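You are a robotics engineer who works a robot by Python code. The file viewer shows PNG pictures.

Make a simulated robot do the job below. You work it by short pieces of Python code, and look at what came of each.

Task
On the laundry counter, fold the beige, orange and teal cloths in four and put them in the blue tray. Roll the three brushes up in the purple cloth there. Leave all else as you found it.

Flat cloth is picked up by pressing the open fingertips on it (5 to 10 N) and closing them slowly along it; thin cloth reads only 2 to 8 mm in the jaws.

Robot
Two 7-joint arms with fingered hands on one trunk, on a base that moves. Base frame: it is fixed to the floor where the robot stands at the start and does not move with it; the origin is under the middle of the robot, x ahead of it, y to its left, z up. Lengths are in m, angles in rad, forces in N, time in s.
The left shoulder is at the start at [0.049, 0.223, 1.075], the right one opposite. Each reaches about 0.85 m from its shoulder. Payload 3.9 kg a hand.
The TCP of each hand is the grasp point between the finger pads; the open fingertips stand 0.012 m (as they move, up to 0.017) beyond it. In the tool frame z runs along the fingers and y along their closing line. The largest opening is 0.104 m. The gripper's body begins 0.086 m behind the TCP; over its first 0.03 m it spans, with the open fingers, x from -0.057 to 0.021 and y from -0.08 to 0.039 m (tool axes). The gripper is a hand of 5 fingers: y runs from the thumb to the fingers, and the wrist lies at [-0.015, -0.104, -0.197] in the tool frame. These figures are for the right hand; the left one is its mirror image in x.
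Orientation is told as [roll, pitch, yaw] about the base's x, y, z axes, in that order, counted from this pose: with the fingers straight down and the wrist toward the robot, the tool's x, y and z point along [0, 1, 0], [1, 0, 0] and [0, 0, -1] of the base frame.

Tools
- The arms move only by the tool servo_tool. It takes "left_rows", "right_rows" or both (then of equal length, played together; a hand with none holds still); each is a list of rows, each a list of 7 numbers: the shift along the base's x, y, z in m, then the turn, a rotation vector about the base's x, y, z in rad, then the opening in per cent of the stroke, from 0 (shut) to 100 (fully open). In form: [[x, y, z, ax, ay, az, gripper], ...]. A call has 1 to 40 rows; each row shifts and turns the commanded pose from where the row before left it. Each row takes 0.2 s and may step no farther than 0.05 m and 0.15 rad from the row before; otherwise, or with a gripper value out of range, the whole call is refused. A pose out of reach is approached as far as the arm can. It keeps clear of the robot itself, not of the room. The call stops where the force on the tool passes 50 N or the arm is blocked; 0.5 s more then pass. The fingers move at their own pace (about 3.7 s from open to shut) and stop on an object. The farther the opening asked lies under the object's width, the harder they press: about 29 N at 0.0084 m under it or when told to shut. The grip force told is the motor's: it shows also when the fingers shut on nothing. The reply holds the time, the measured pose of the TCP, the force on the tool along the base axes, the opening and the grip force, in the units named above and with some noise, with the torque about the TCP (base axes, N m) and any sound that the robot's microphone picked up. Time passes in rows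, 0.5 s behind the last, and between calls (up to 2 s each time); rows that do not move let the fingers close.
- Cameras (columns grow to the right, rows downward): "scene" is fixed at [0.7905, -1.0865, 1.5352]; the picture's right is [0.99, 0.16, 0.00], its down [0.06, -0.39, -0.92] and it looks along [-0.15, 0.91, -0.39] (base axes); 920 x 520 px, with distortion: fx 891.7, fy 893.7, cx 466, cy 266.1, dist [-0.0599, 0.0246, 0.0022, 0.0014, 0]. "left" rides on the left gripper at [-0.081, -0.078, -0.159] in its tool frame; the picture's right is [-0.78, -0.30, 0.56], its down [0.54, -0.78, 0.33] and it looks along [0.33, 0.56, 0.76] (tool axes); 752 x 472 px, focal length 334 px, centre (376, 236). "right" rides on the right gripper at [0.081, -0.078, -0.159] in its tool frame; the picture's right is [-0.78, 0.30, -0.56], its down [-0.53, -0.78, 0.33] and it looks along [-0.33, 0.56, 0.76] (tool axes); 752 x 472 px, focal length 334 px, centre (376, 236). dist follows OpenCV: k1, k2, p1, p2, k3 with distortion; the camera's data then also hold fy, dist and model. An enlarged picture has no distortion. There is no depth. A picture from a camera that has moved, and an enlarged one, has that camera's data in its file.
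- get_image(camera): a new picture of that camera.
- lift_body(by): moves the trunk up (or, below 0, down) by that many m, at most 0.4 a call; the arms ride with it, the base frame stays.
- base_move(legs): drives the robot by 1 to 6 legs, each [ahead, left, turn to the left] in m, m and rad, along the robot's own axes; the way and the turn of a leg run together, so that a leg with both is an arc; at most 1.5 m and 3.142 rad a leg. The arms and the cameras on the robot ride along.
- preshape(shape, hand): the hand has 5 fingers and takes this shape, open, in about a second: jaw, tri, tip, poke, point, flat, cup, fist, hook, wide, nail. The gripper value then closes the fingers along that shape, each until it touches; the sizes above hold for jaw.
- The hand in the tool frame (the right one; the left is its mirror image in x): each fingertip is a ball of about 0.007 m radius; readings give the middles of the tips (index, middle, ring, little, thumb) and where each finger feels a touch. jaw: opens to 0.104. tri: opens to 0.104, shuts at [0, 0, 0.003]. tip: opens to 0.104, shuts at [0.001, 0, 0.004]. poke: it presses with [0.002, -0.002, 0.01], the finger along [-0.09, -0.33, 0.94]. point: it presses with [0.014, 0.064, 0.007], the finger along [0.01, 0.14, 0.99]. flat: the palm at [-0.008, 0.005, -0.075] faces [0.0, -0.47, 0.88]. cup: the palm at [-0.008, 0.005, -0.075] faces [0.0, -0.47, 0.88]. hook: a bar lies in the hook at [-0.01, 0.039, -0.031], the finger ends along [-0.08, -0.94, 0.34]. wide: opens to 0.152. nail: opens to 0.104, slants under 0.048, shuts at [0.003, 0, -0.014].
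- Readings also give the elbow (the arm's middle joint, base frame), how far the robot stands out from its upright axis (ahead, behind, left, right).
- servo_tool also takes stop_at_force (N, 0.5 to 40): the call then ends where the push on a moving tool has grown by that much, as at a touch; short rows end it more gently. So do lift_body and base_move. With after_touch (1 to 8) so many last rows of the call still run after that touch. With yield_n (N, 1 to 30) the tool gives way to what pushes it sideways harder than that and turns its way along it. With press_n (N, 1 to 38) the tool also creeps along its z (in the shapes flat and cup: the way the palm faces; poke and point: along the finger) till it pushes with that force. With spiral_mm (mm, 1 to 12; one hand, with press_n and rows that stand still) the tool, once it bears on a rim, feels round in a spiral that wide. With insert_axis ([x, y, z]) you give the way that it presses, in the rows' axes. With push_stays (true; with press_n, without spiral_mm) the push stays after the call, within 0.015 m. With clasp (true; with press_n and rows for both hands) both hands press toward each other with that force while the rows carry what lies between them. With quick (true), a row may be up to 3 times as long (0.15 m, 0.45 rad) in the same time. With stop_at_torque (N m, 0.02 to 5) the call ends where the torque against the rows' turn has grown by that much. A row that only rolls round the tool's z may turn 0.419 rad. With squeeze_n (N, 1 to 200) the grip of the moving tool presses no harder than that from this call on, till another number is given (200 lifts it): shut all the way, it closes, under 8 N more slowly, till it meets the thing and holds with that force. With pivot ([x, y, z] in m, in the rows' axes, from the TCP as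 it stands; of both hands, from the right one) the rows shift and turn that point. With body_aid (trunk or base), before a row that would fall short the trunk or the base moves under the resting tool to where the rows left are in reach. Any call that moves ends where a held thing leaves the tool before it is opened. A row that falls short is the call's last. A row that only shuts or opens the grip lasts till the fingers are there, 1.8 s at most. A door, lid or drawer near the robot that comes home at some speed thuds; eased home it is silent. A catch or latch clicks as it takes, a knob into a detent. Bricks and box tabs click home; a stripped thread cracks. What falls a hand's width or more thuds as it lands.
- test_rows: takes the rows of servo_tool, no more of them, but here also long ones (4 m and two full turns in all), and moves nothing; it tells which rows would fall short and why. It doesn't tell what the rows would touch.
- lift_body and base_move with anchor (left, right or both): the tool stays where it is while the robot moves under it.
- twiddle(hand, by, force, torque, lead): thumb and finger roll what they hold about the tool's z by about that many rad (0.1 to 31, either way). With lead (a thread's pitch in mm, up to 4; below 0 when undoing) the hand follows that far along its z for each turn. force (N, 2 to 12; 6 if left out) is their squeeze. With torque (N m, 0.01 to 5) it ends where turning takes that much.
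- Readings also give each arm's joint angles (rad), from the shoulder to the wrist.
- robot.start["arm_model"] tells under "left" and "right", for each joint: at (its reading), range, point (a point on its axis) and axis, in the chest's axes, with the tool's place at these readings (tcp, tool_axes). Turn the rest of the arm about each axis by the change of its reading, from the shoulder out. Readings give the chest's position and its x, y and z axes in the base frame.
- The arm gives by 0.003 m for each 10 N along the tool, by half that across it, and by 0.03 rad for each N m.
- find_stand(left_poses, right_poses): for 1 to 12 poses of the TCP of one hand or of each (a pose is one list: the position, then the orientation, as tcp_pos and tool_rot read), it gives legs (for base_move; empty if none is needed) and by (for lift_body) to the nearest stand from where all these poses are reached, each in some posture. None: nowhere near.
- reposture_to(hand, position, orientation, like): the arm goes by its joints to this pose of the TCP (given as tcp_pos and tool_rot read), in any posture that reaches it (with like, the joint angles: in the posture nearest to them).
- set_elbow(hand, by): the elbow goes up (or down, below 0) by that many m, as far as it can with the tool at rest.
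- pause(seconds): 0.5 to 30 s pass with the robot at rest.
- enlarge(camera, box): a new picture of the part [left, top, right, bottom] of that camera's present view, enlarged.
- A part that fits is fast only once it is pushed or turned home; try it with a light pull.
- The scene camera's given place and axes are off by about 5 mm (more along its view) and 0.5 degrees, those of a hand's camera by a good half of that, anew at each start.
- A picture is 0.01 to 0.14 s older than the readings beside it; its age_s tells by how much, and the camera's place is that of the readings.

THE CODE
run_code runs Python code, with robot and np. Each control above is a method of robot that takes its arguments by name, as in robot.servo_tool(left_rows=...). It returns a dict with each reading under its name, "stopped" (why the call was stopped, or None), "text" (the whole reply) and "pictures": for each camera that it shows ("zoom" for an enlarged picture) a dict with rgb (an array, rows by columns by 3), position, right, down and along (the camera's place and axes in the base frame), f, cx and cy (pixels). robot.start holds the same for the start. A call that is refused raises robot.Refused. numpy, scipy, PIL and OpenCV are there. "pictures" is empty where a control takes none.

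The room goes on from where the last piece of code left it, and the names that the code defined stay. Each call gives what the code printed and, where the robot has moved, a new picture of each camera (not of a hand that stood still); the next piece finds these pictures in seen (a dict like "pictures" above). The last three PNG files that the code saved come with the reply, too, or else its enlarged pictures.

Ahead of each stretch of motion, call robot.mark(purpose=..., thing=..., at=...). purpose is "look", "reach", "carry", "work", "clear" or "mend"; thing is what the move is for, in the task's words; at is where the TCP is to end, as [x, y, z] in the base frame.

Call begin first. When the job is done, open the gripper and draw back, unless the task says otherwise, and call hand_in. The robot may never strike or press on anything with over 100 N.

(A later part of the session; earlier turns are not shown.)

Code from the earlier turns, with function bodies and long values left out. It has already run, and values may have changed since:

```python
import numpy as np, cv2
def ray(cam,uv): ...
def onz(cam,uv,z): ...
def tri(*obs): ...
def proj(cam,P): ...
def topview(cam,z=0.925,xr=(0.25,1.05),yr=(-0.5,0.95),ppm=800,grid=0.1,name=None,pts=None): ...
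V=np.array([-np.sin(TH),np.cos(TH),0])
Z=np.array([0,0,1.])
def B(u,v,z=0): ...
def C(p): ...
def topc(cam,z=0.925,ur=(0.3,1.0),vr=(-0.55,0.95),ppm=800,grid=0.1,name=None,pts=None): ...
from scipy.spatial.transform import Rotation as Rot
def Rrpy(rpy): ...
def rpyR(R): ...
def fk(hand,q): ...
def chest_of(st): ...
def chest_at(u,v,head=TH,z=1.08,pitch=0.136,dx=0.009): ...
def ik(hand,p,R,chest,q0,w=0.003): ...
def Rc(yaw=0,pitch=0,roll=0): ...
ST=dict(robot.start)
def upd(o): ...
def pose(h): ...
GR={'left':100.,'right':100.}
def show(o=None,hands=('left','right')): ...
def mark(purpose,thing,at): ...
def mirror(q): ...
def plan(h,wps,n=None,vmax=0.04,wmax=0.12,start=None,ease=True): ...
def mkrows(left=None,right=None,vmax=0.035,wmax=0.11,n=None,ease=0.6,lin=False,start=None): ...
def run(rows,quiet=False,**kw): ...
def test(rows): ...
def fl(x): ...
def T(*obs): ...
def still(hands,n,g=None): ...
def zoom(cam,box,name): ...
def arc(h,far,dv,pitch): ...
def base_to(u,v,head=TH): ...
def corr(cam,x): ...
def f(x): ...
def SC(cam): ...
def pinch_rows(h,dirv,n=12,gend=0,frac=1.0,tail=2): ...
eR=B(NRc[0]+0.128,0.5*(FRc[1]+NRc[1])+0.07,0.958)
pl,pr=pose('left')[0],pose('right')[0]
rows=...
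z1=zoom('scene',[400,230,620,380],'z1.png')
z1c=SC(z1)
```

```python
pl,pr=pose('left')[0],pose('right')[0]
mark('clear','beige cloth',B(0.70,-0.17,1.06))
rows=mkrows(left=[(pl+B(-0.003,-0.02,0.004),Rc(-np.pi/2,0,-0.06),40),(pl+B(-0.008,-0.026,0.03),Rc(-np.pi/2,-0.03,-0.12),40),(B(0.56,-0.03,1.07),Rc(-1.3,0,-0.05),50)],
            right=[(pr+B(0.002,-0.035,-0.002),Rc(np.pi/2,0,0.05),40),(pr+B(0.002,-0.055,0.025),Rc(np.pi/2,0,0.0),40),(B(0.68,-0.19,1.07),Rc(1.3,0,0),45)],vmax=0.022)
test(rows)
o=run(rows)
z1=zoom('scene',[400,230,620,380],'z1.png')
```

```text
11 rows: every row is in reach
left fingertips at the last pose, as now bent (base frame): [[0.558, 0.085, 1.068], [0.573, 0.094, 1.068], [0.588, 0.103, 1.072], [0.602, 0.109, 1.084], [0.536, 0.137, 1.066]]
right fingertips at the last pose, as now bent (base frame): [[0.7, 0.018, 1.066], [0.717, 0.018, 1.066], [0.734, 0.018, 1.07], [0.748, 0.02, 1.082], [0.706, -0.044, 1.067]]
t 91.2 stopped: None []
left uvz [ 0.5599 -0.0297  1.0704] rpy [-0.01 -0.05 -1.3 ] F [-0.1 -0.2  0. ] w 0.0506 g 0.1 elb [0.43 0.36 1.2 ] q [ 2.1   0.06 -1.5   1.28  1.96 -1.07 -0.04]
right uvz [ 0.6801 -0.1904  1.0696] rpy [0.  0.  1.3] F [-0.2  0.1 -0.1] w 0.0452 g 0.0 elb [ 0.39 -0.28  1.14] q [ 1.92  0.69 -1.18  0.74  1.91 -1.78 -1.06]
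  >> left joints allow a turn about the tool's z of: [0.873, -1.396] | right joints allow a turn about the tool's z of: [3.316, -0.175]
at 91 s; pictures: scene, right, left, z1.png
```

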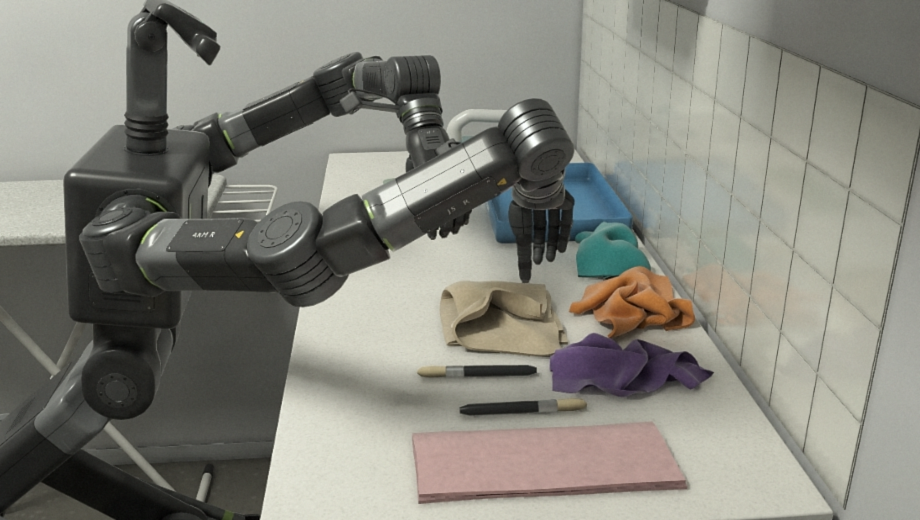

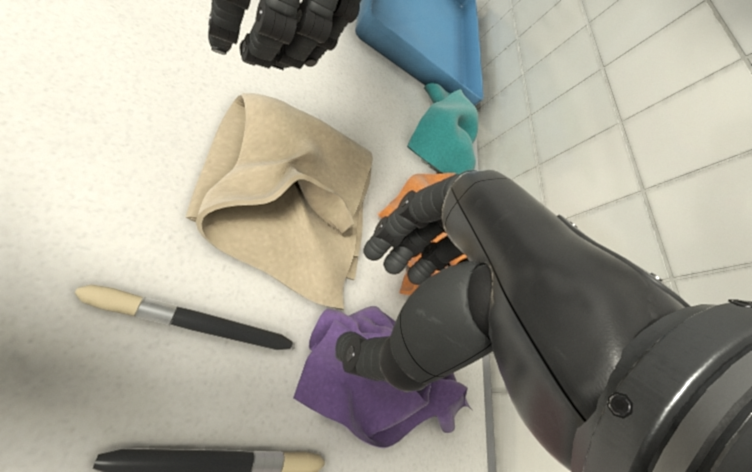

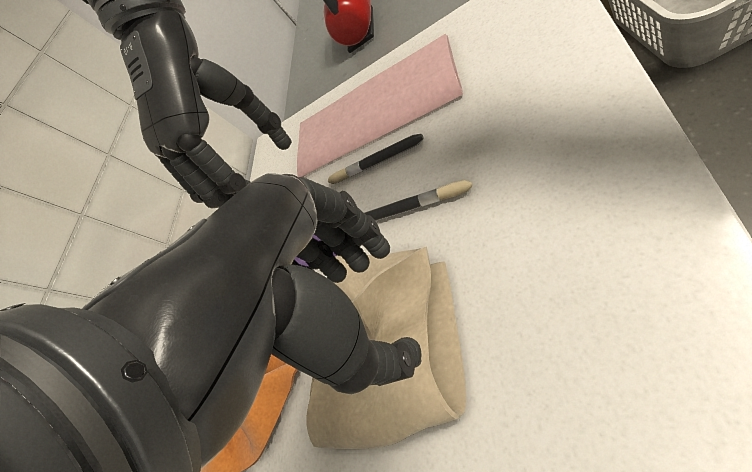

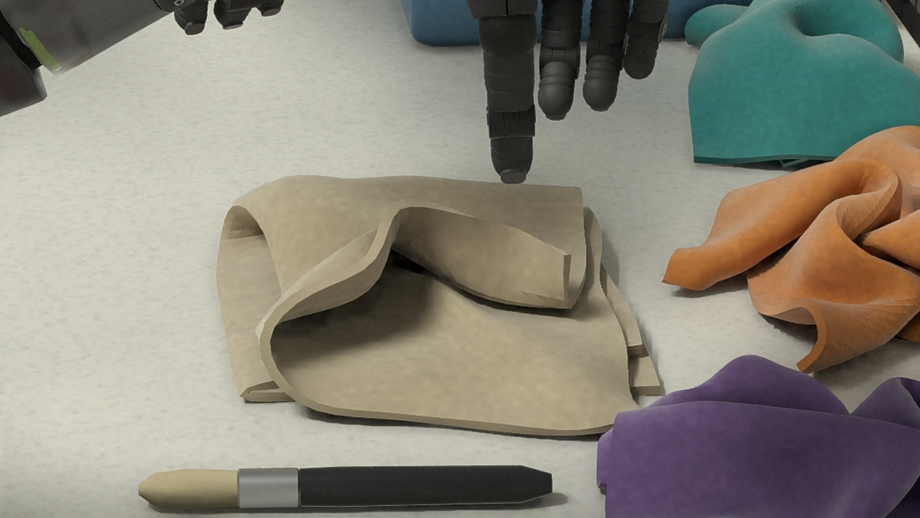

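```python
z3=zoom('right',[170,80,400,320],'z3.png');z1c=SC(z1)
topc(seen['right'],z=0.93,ur=(0.5,0.82),vr=(-0.22,0.12),ppm=2000,grid=0.05,name='t1.png')
topc(seen['left'],z=0.93,ur=(0.5,0.82),vr=(-0.22,0.12),ppm=2000,grid=0.05,name='t2.png');
```

```text
at 91 s; pictures: z3.png, t1.png, t2.png
```

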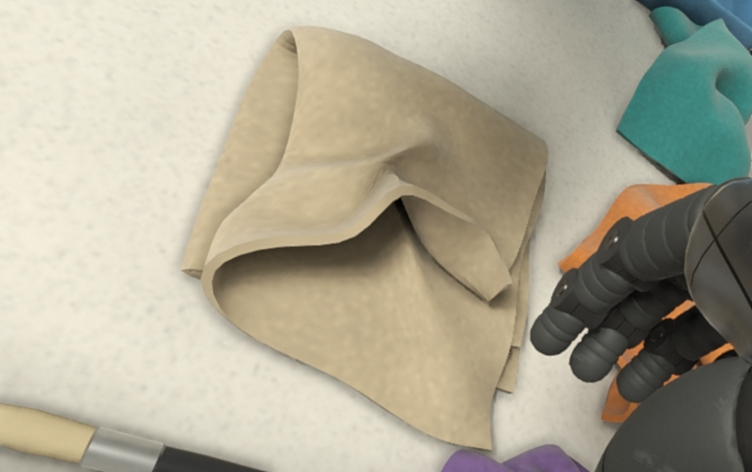

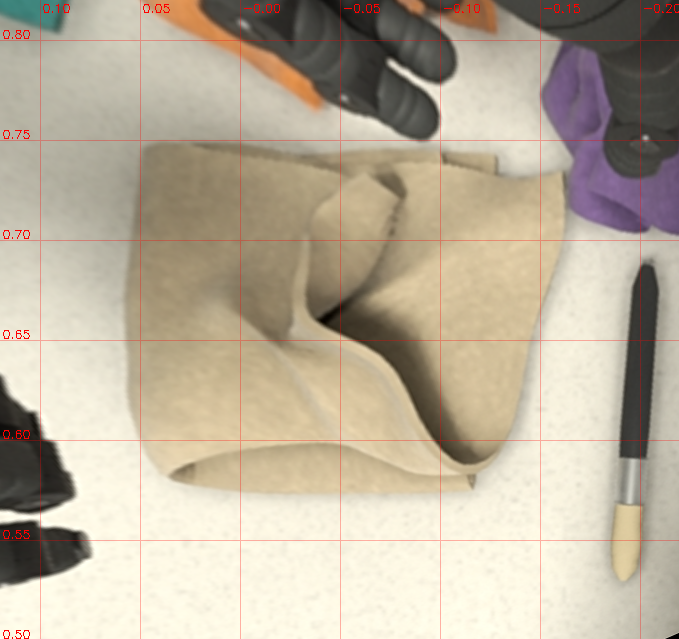

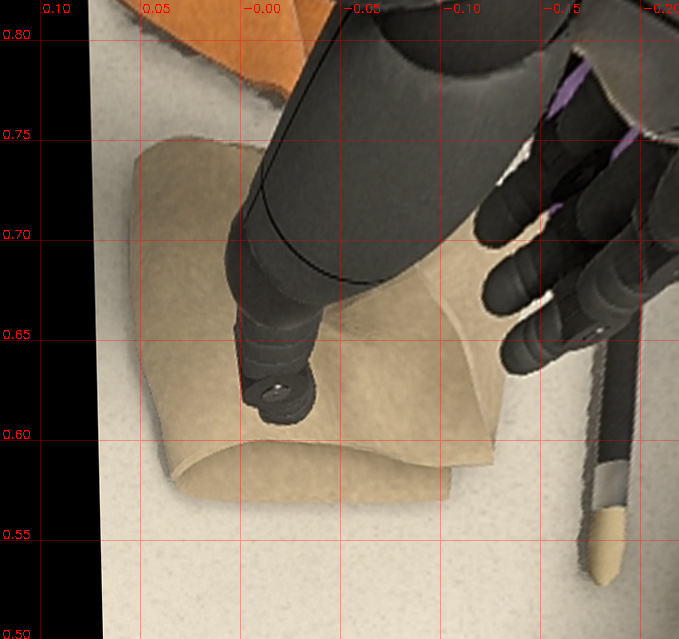

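```python
for nm,a,b in (('corner',(570,252),(490,232)),('corner2',(570,252),(508,283)),('bend',(570,307),(490,300)),('bend2',(570,307),(510,290)),('peak',(402,210),(402,190)),('mid',(520,228),(470,218)),('inner corner',(612,432),(490,448)),('near',(262,345),(205,280))):
    print(nm,T((z1c,a),(z3,b)))
zoom('scene',[470,270,580,345],'z1.png');zoom('right',[270,150,390,270],'z3.png');
```

```text
corner (array([ 0.7203, -0.0388,  0.9371]), [0.0065, 0.0065])
corner2 (array([ 0.7168, -0.0831,  0.9617]), [0.0005, 0.0005])
bend (array([ 0.7189, -0.0821,  0.9357]), [0.0008, 0.0008])
bend2 (array([ 0.7255, -0.0724,  0.9336]), [0.0061, 0.0061])
peak (array([ 0.6479, -0.066 ,  0.9771]), [0.0002, 0.0002])
mid (array([ 0.6973, -0.0493,  0.956 ]), [0.0048, 0.0048])
inner corner (array([ 0.7288, -0.1598,  0.922 ]), [0.0083, 0.0083])
near (array([ 0.584 , -0.1245,  0.9468]), [0.0014, 0.0014])
at 91 s; pictures: z1.png, z3.png
```

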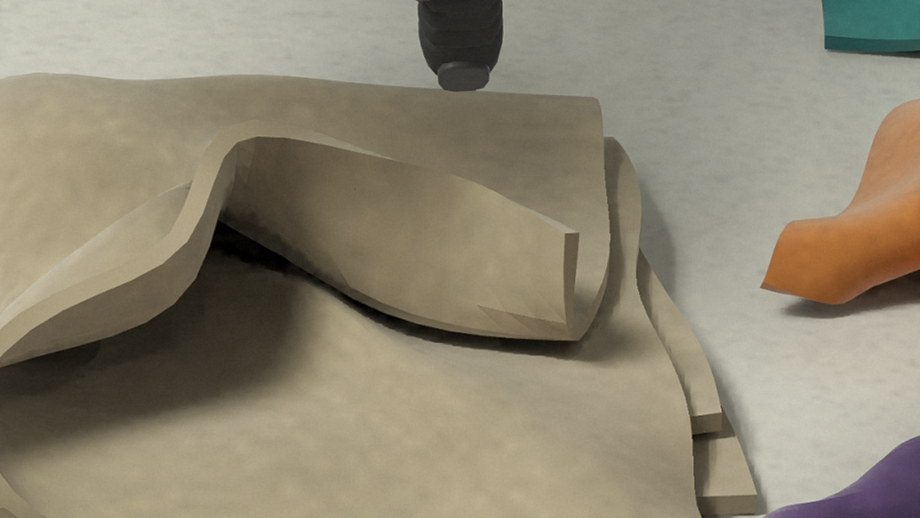

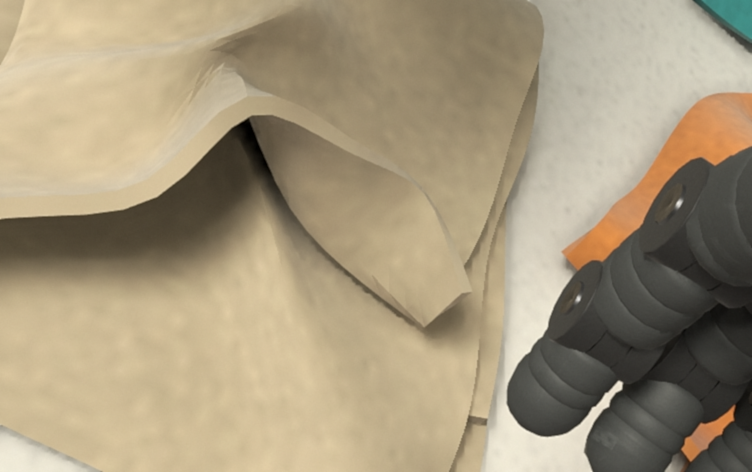

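```python
pR=B(0.70,-0.068,0.956)
mark('mend','beige cloth',pR)
rows=mkrows(right=[(B(0.698,-0.085,1.0),Rc(1.4,0,0),40),(pR,Rc(1.4,0,0),38)],vmax=0.028)
rows['right_rows']+=[[0,0,0,0,0,0,g] for g in (30,22,15,8,2,0,0)]
test(rows)
o=run(rows,squeeze_n=8)
z1=zoom('scene',[400,230,620,380],'z1.png');z3=zoom('right',[180,150,520,400],'z3.png');
```

```text
15 rows: every row is in reach
right fingertips at the last pose, as now bent (base frame): [[0.686, 0.14, 0.953], [0.703, 0.142, 0.953], [0.72, 0.143, 0.957], [0.734, 0.147, 0.969], [0.697, 0.08, 0.954]]
t 97.1 stopped: None []
right uvz [ 0.6993 -0.0679  0.9562] rpy [-0.01  0.    1.39] F [-0.3  0.2  0.1] w 0.0048 g 7.8 elb [ 0.41 -0.26  1.07] q [ 1.68  0.62 -1.19  1.02  1.89 -1.5  -0.97]
  >> left_mean force: [-0.43, -0.03, -0.12] | right_mean force: [-0.32, 0.13, 0.15] | right joints allow a turn about the tool's z of: [1.047, -0.524]
at 97 s; pictures: scene, right, z1.png, z3.png
```

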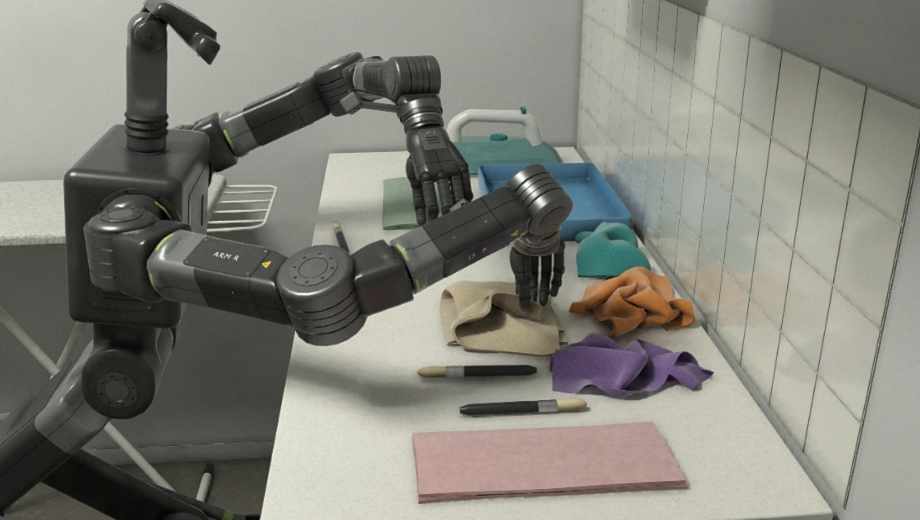

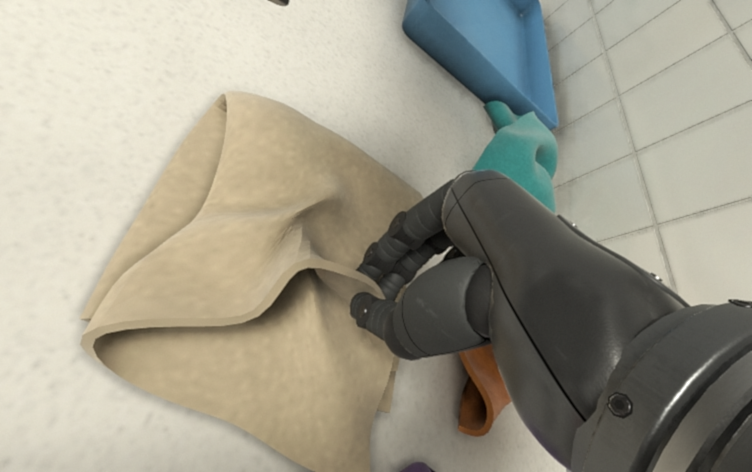

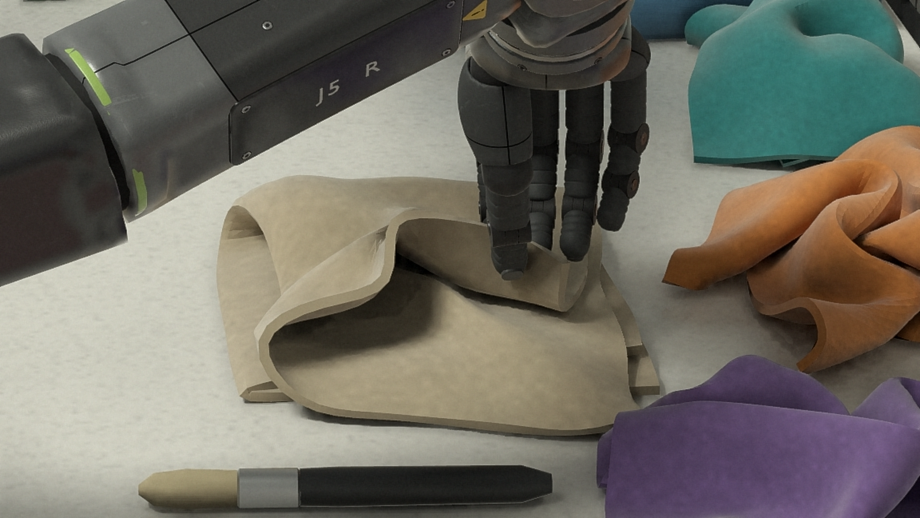

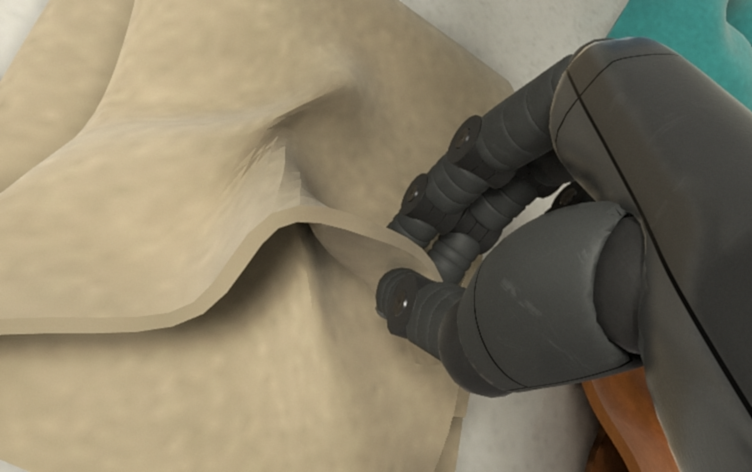

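```python
pR=B(0.72,-0.122,0.953)
mark('mend','beige cloth',pR)
rows=mkrows(right=[(B(0.712,-0.095,0.964),Rc(1.5,0,0.2),0),(pR,Rc(1.6,0,0.42),0)],n=7)
test(rows)
o=run(rows)
z1=zoom('scene',[400,230,620,380],'z1.png');z3=zoom('right',[100,50,520,400],'z3.png');
```

```text
7 rows: right hand would fall short: row 7 (row 7: the arm is stretched; short by 0.005 m and 0.035 rad; the last pose is in reach with the trunk moved by -0.05 m; with body_aid the robot looks for a place from which the rows are in reach)
right fingertips at the last pose, as now bent (base frame): [[0.719, 0.072, 0.953], [0.736, 0.075, 0.954], [0.753, 0.075, 0.955], [0.768, 0.076, 0.967], [0.729, 0.058, 0.949]]
t 99.5 stopped: None []
right uvz [ 0.7187 -0.1166  0.9578] rpy [-0.   -0.38  1.58] F [-0.2  0.7  0. ] w 0.0048 g 8.3 elb [ 0.44 -0.19  1.09] q [ 1.7   0.38 -0.84  0.16  1.87 -1.85 -1.63]
  >> right hand out of reach, approached as far as the arm can: row 7 (row 7: the arm is stretched; short by 0.005 m and 0.035 rad) | right joints allow a turn about the tool's z of: [0.0, 0.0]
at 100 s; pictures: scene, right, z1.png, z3.png
```

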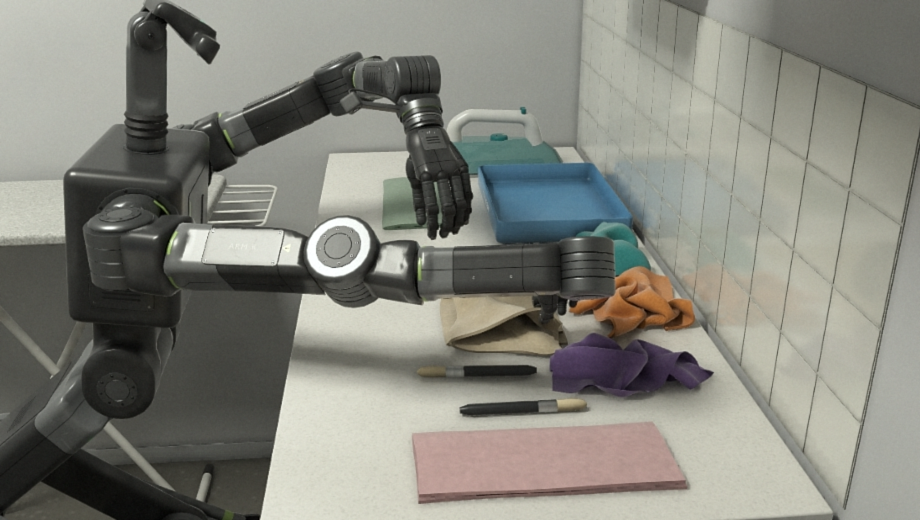

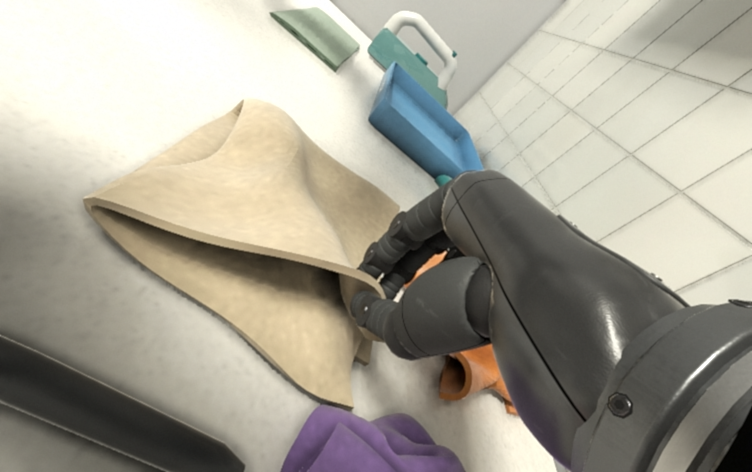

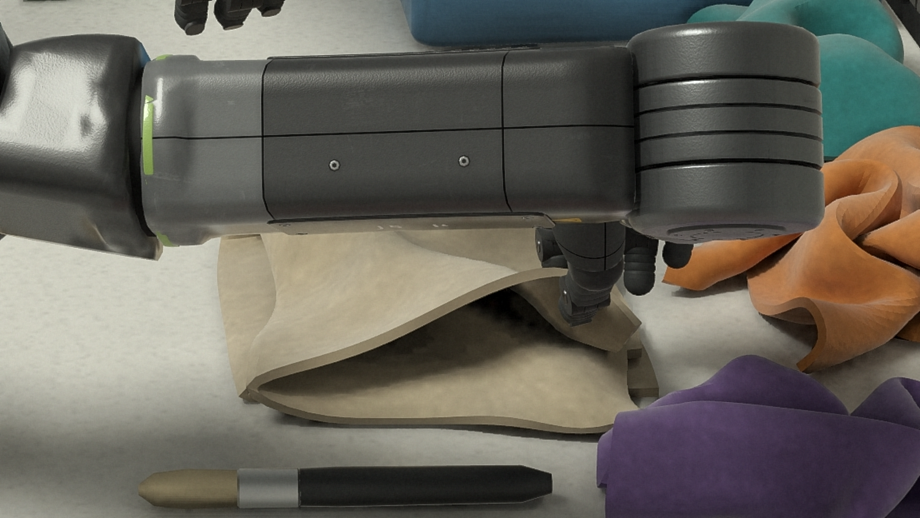

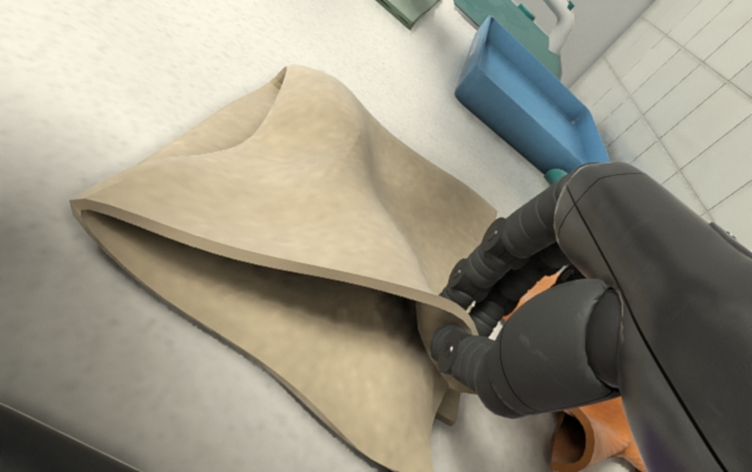

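```python
pr=pose('right')[0]
mark('clear','beige cloth',B(0.66,-0.2,1.06))
rows=mkrows(right=[(pr+B(0,-0.012,-0.006),Rc(1.57,-0.08,0.3),20),(pr+B(0,-0.035,0.0),Rc(1.55,-0.12,0.22),35),(pr+B(-0.01,-0.055,0.04),Rc(1.45,-0.1,0.1),40),(B(0.66,-0.2,1.06),Rc(1.1,0,0),45)],vmax=0.02)
test(rows)
o=run(rows)
z1=zoom('scene',[400,230,620,380],'z1.png')
topc(seen['right'],z=0.93,ur=(0.5,0.82),vr=(-0.22,0.12),ppm=2000,grid=0.05,name='t1.png');
```

```text
10 rows: every row is in reach
right fingertips at the last pose, as now bent (base frame): [[0.684, -0.017, 1.056], [0.7, -0.021, 1.057], [0.715, -0.029, 1.06], [0.73, -0.03, 1.072], [0.685, -0.032, 1.058]]
t 102.2 stopped: None []
right uvz [ 0.6588 -0.1993  1.0595] rpy [-0.   -0.01  1.1 ] F [-0.2  0.1 -0.2] w 0.0468 g 0.0 elb [ 0.37 -0.31  1.09] q [ 1.72  0.82 -0.87  1.07  1.72 -1.74 -0.75]
  >> right joints allow a turn about the tool's z of: [3.142, -0.524]
at 102 s; pictures: scene, right, z1.png, t1.png
```

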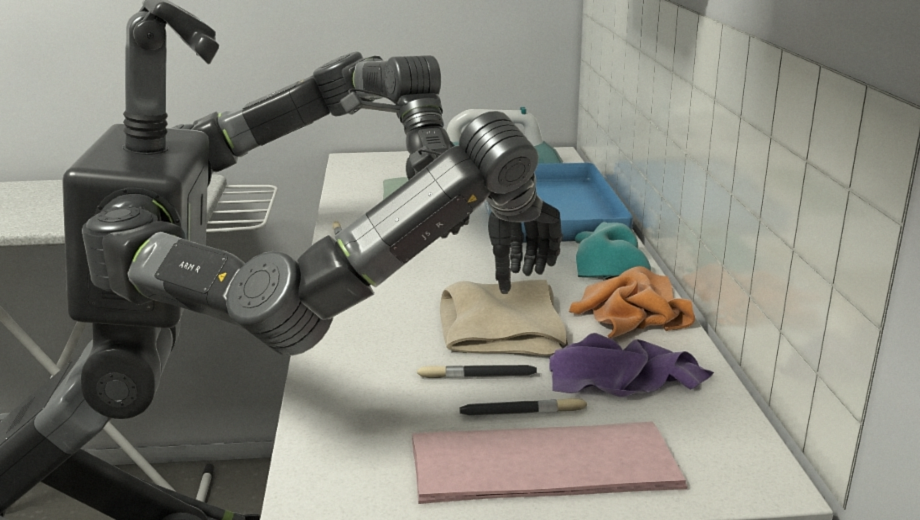

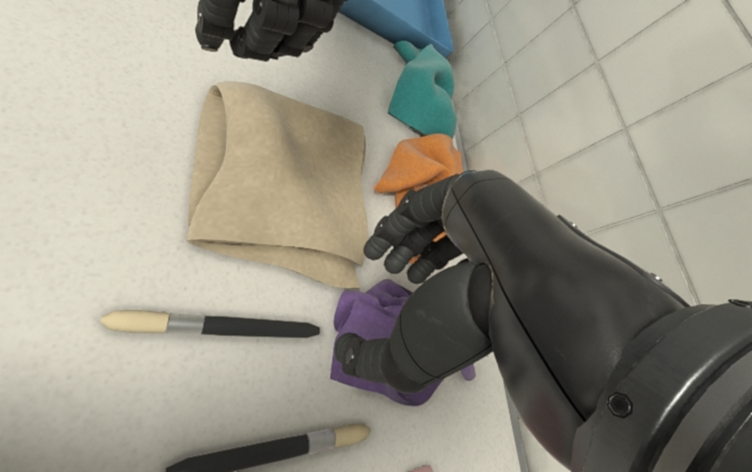

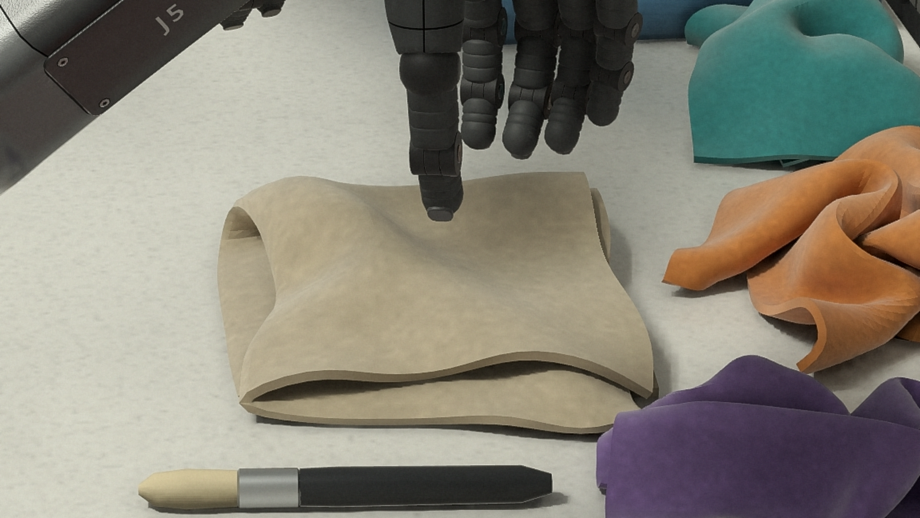

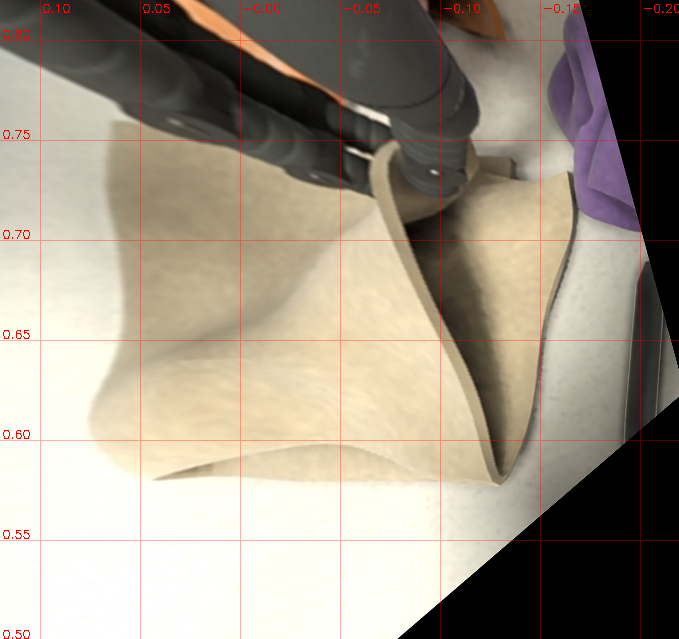

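```python
def grab(c): return robot.get_image(camera=c)['pictures'][c]
def sep(g): return 0.014+0.104*g/100
def tilt_about(d,ang):
    "rotation that raises the side which the horizontal direction d points to"
    d=np.array(d,float);return Rot.from_rotvec(ang*np.cross(d,Z)).as_matrix()
def pinch_pose(Pf,Pt_z,yaw,g,base=None):
    "Pf: middle of the finger tips (base frame); the thumb's middle is at height Pt_z"
    Rb=Rc(yaw);d=Rb[:,1];s=sep(g)
    ang=np.arcsin(np.clip((Pf[2]-Pt_z+0.001)/s,-0.6,0.6))
    R=tilt_about(d,ang)@Rb
    return Pf-R@np.array([0,s/2,0.004]),R
Pf=B(0.657,-0.012,0.931+0.008)
pL,RL=pinch_pose(Pf,0.917+0.008,-np.pi/2,62);print(C(pL),rpyR(RL))
rows=mkrows(left=[(pL+B(-0.01,0.005,0.06),RL,62),(pL,RL,62)],vmax=0.028)
test(rows)
mark('reach','beige cloth',pL)
o=run(rows,quiet=True)
tq0=np.array(ST['left_wrist_torque'])
o=run(still(['left'],6),press_n=8)
print(ST['left_fingertips'],C(ST['left_wrist_torque']-tq0))
z1=zoom('scene',[400,230,620,380],'z1.png');zoom('right',[140,20,420,300],'z3.png');
```

```text
[0.657      0.02728111 0.93542626] [ 0.         -0.19231477 -1.31579633]
8 rows: every row is in reach
left fingertips at the last pose, as now bent (base frame): [[0.632, 0.158, 0.938], [0.648, 0.163, 0.938], [0.664, 0.168, 0.942], [0.679, 0.172, 0.955], [0.621, 0.223, 0.927]]
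t 105.9 stopped: None [('left_touch', [None, None, None, None, [-0.0028, -0.0433, 0.0117]])]
left uvz [0.6569 0.0255 0.9297] rpy [ 0.   -0.19 -1.57] F [0.5 0.9 7.7] w 0.0632 g 0.0 elb [0.46 0.38 1.07] q [ 1.67  0.12 -1.38  1.    2.02 -1.08 -0.82]
  >> left_mean force: [-0.45, 0.78, 4.46] | left_touch: [-, -, -, -, [-0.0028, -0.0433, 0.0117]] | right_mean force: [-0.66, 0.15, -0.06] | left joints allow a turn about the tool's z of: [0.524, -2.618]
[[-0.0062, 0.0389, 0.0047], [0.0104, 0.0391, 0.004], [0.028, 0.0398, -0.0005], [0.0434, 0.0417, -0.0127], [0.0, -0.0401, 0.003]] [ 0.14978122 -0.05971253 -0.01      ]
at 106 s; pictures: scene, left, z1.png, z3.png
```

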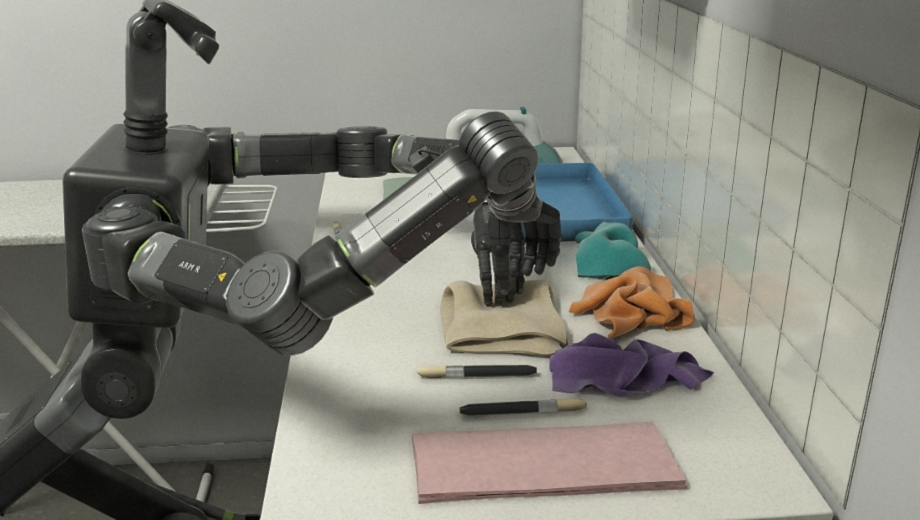

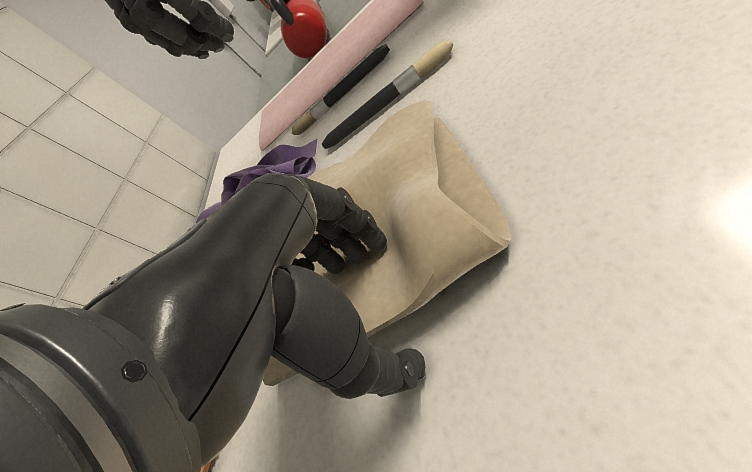

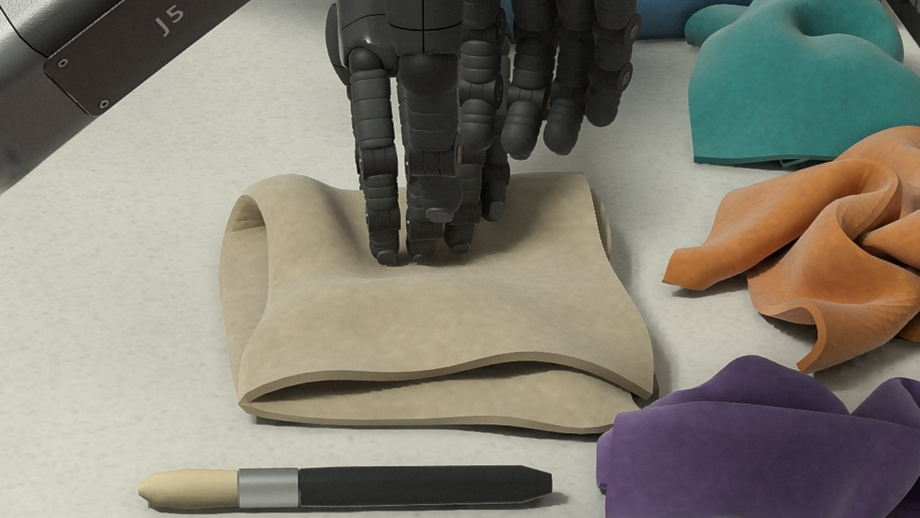

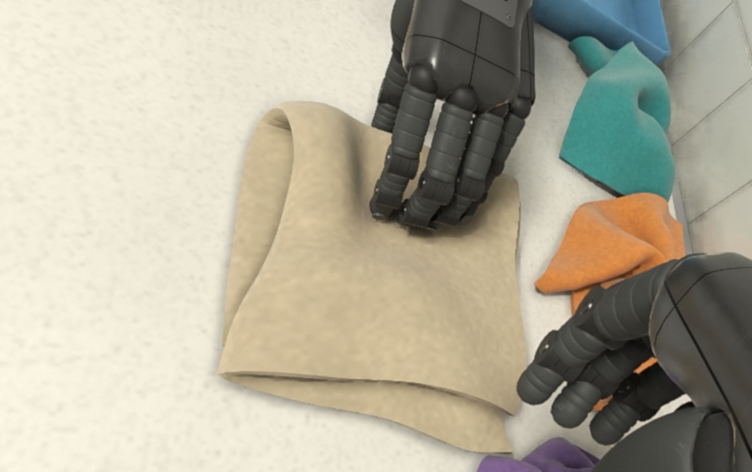

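```python
def rows_from_poses(h,poses,start=None):
    p,R=start if start is not None else pose(h);rows=[]
    for p2,R2,g in poses:
        rows.append([*fl(p2-p),*fl(Rot.from_matrix(R2@R.T).as_rotvec()),float(g)]);p,R=p2,R2
    return {h+'_rows':rows}
def sweep(h,yaw,dz,gs,gmin,fixed='fingers',maxang=0.4):
    "close along gs; one side stays, and the fingers keep dz above the thumb"
    p,R=pose(h);g0=GR[h];sg=1 if fixed=='fingers' else -1
    Pf=p+R@np.array([0,sg*sep(g0)/2,0.004]);Rb=Rc(yaw);d=Rb[:,1];out=[]
    for g in gs:
        s=sep(max(g,gmin));ang=np.clip(np.arcsin(np.clip((dz+0.001)/s,-.9,.9)),-maxang,maxang)
        R2=tilt_about(d,ang)@Rb
        out.append((Pf-R2@np.array([0,sg*s/2,0.004]),R2,g))
    return rows_from_poses(h,out)
gs=list(np.linspace(62,0,15)[1:])+[0,0]
rows=sweep('left',-np.pi/2,0.013,gs,18,maxang=0.36)
test(rows)
mark('work','beige cloth',pose('left')[0]-0.024*V)
o=run(rows,press_n=8,squeeze_n=16)
print(ST['left_fingertips'],C(ST['left_wrist_torque']-tq0))
z1=zoom('scene',[400,230,620,380],'z1.png');zoom('right',[140,20,420,300],'z3.png');zoom('left',[260,150,560,400],'z2.png');
```

```text
16 rows: every row is in reach
left fingertips at the last pose, as now bent (base frame): [[0.639, 0.13, 0.937], [0.656, 0.134, 0.937], [0.672, 0.139, 0.941], [0.686, 0.145, 0.953], [0.628, 0.204, 0.91]]
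t 109.3 stopped: None []
left uvz [0.6574 0.0016 0.9277] rpy [ 0.   -0.37 -1.57] F [-0.3  1.4  7.9] w 0.028 g 15.9 elb [0.46 0.38 1.04] q [ 1.57  0.12 -1.29  1.    2.06 -0.99 -0.92]
  >> left_mean force: [-0.81, 1.59, 6.77] | right_mean force: [-0.61, 0.2, -0.09] | left joints allow a turn about the tool's z of: [0.524, -0.698]
[[-0.0063, 0.0215, 0.0035], [0.0112, 0.0229, 0.0044], [0.0284, 0.0189, 0.0013], [0.0436, 0.0191, -0.0123], [-0.002, -0.0122, -0.0004]] [-0.13882168 -0.05682025  0.05      ]
at 109 s; pictures: scene, left, z1.png, z3.png, z2.png
```

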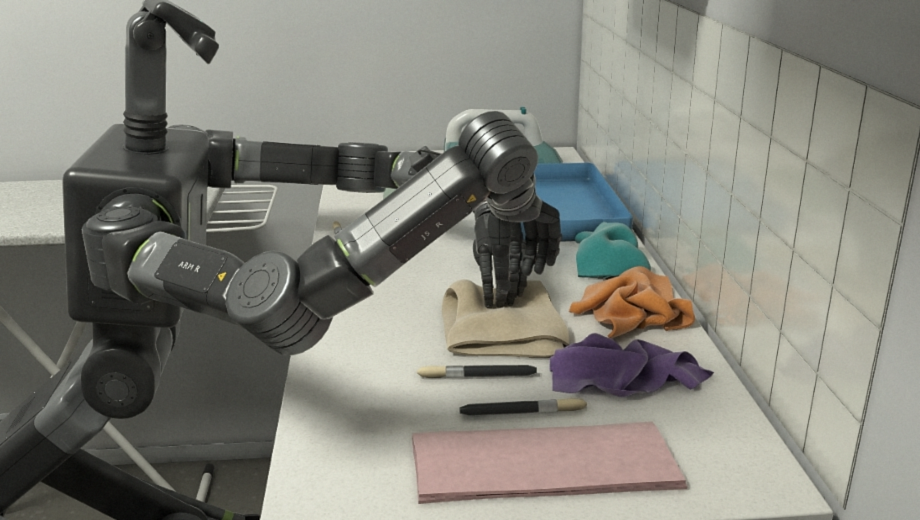

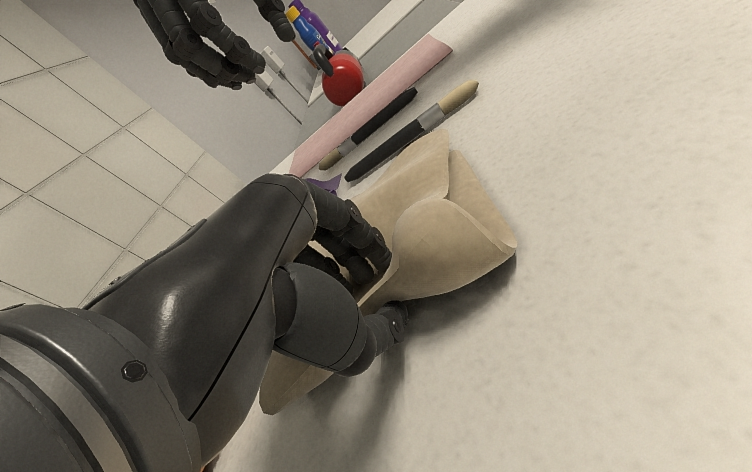

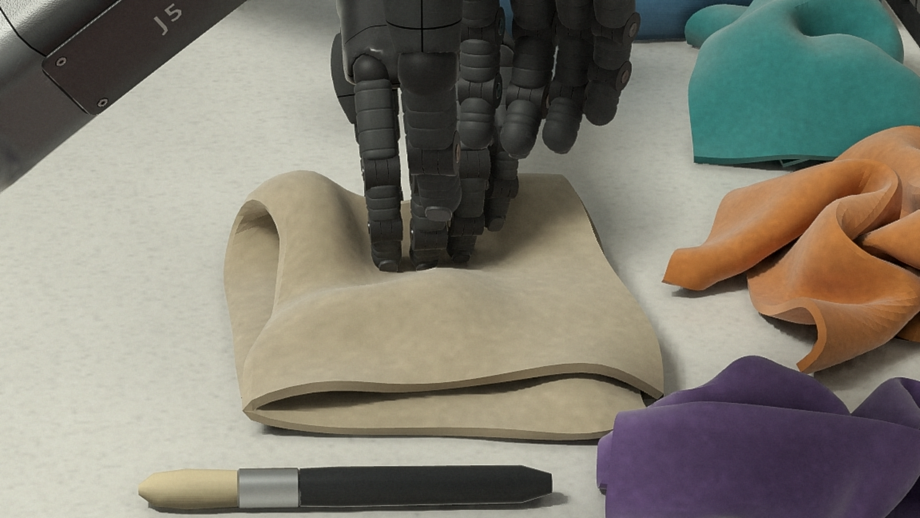

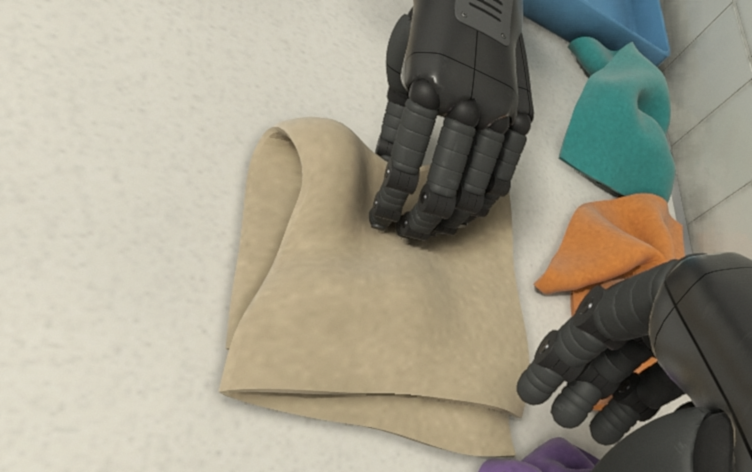

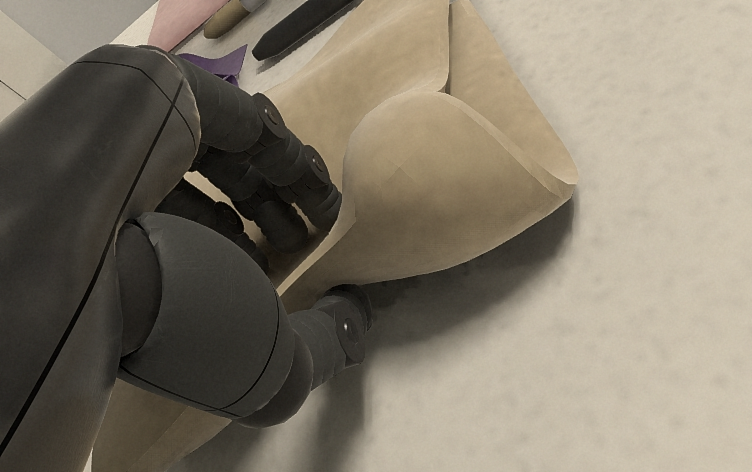

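```python
pl,Rl=pose('left')
def Rt(yaw,ang):
    Rb=Rc(yaw);return tilt_about(Rb[:,1],ang)@Rb
pE=B(0.78,0.50,1.115)
rows=mkrows(left=[(pl+B(0,0.005,0.05),Rt(-1.57,0.36)),(pl+B(0,0.06,0.16),Rt(-1.35,0.4)),(B(0.70,0.28,1.125),Rt(-0.7,0.45)),(pE,Rt(0,0.5))],vmax=0.032)
test(rows)
mark('carry','beige cloth',pE)
o=run(rows)
z1=zoom('scene',[420,60,680,260],'z1.png')
```

```text
23 rows: every row is in reach
left fingertips at the last pose, as now bent (base frame): [[0.651, 0.68, 1.117], [0.648, 0.696, 1.118], [0.638, 0.711, 1.119], [0.629, 0.724, 1.13], [0.619, 0.675, 1.105]]
t 114.4 stopped: None []
left uvz [0.78   0.5004 1.1102] rpy [-0.  -0.5 -0. ] F [-0.3  0.9 -0.5] w 0.0152 g 15.8 elb [0.32 0.62 1.14] q [ 2.02  0.96 -1.54  1.38  1.17 -0.85  0.56]
  >> left joints allow a turn about the tool's z of: [1.222, -1.92]
at 115 s; pictures: scene, left, z1.png
```

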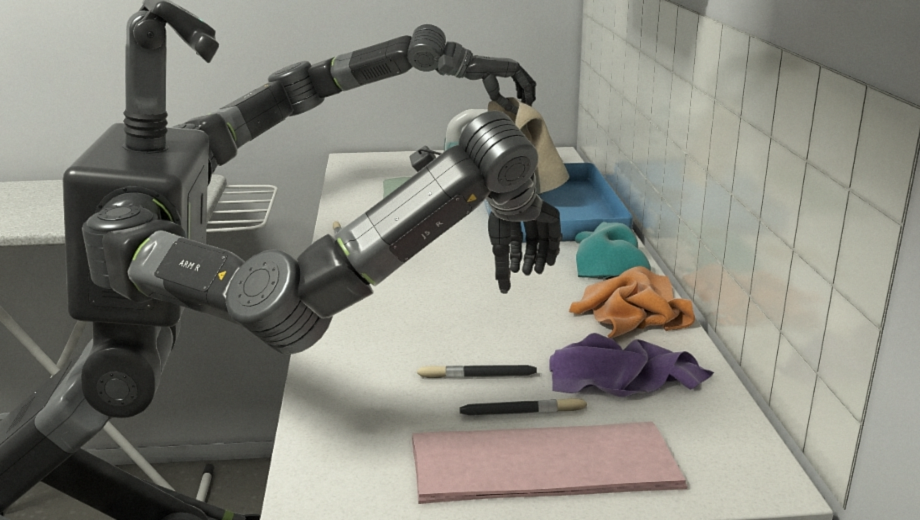

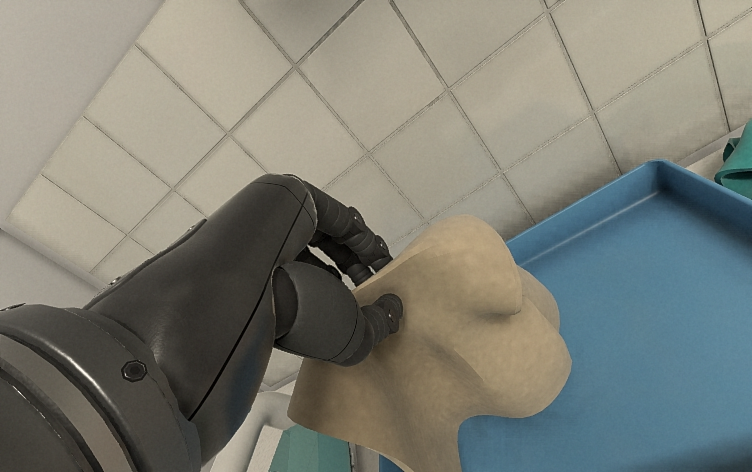

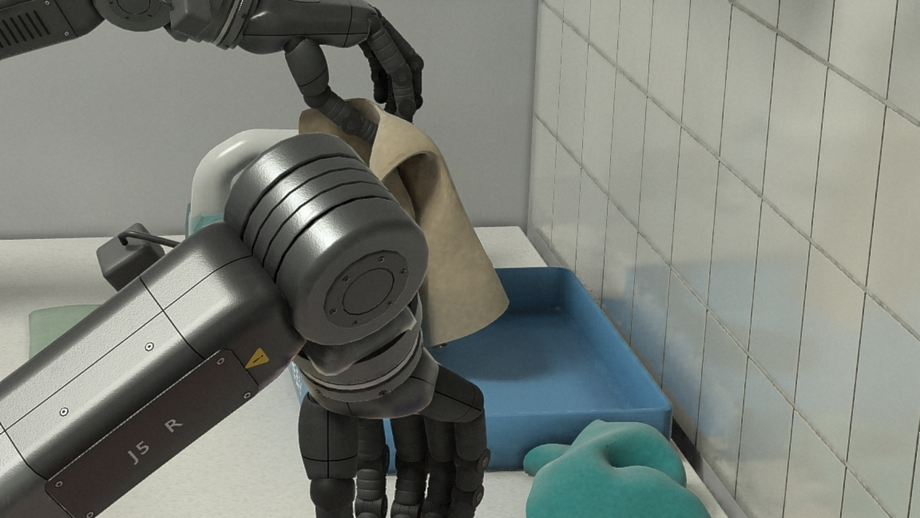

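```python
pR=B(0.69,-0.07,1.02)
rows=mkrows(right=[(pR,Rt(0.75,0.55),45)],vmax=0.03)
test(rows)
mark('reach','orange cloth',pR)
o=run(rows)
z1=zoom('scene',[440,70,680,250],'z1.png')
```

```text
7 rows: every row is in reach
right fingertips at the last pose, as now bent (base frame): [[0.695, 0.132, 1.032], [0.71, 0.122, 1.032], [0.722, 0.113, 1.036], [0.734, 0.1, 1.047], [0.672, 0.084, 1.001]]
t 119.1 stopped: None []
right uvz [ 0.6896 -0.0716  1.0205] rpy [ 0.   -0.54  0.75] F [-0.1  0.2  0.1] w 0.047 g 0.1 elb [ 0.32 -0.35  1.  ] q [ 1.27  0.97 -0.75  1.7   1.57 -0.86 -0.2 ]
  >> right joints allow a turn about the tool's z of: [3.142, -2.618]
at 119 s; pictures: scene, right, z1.png
```

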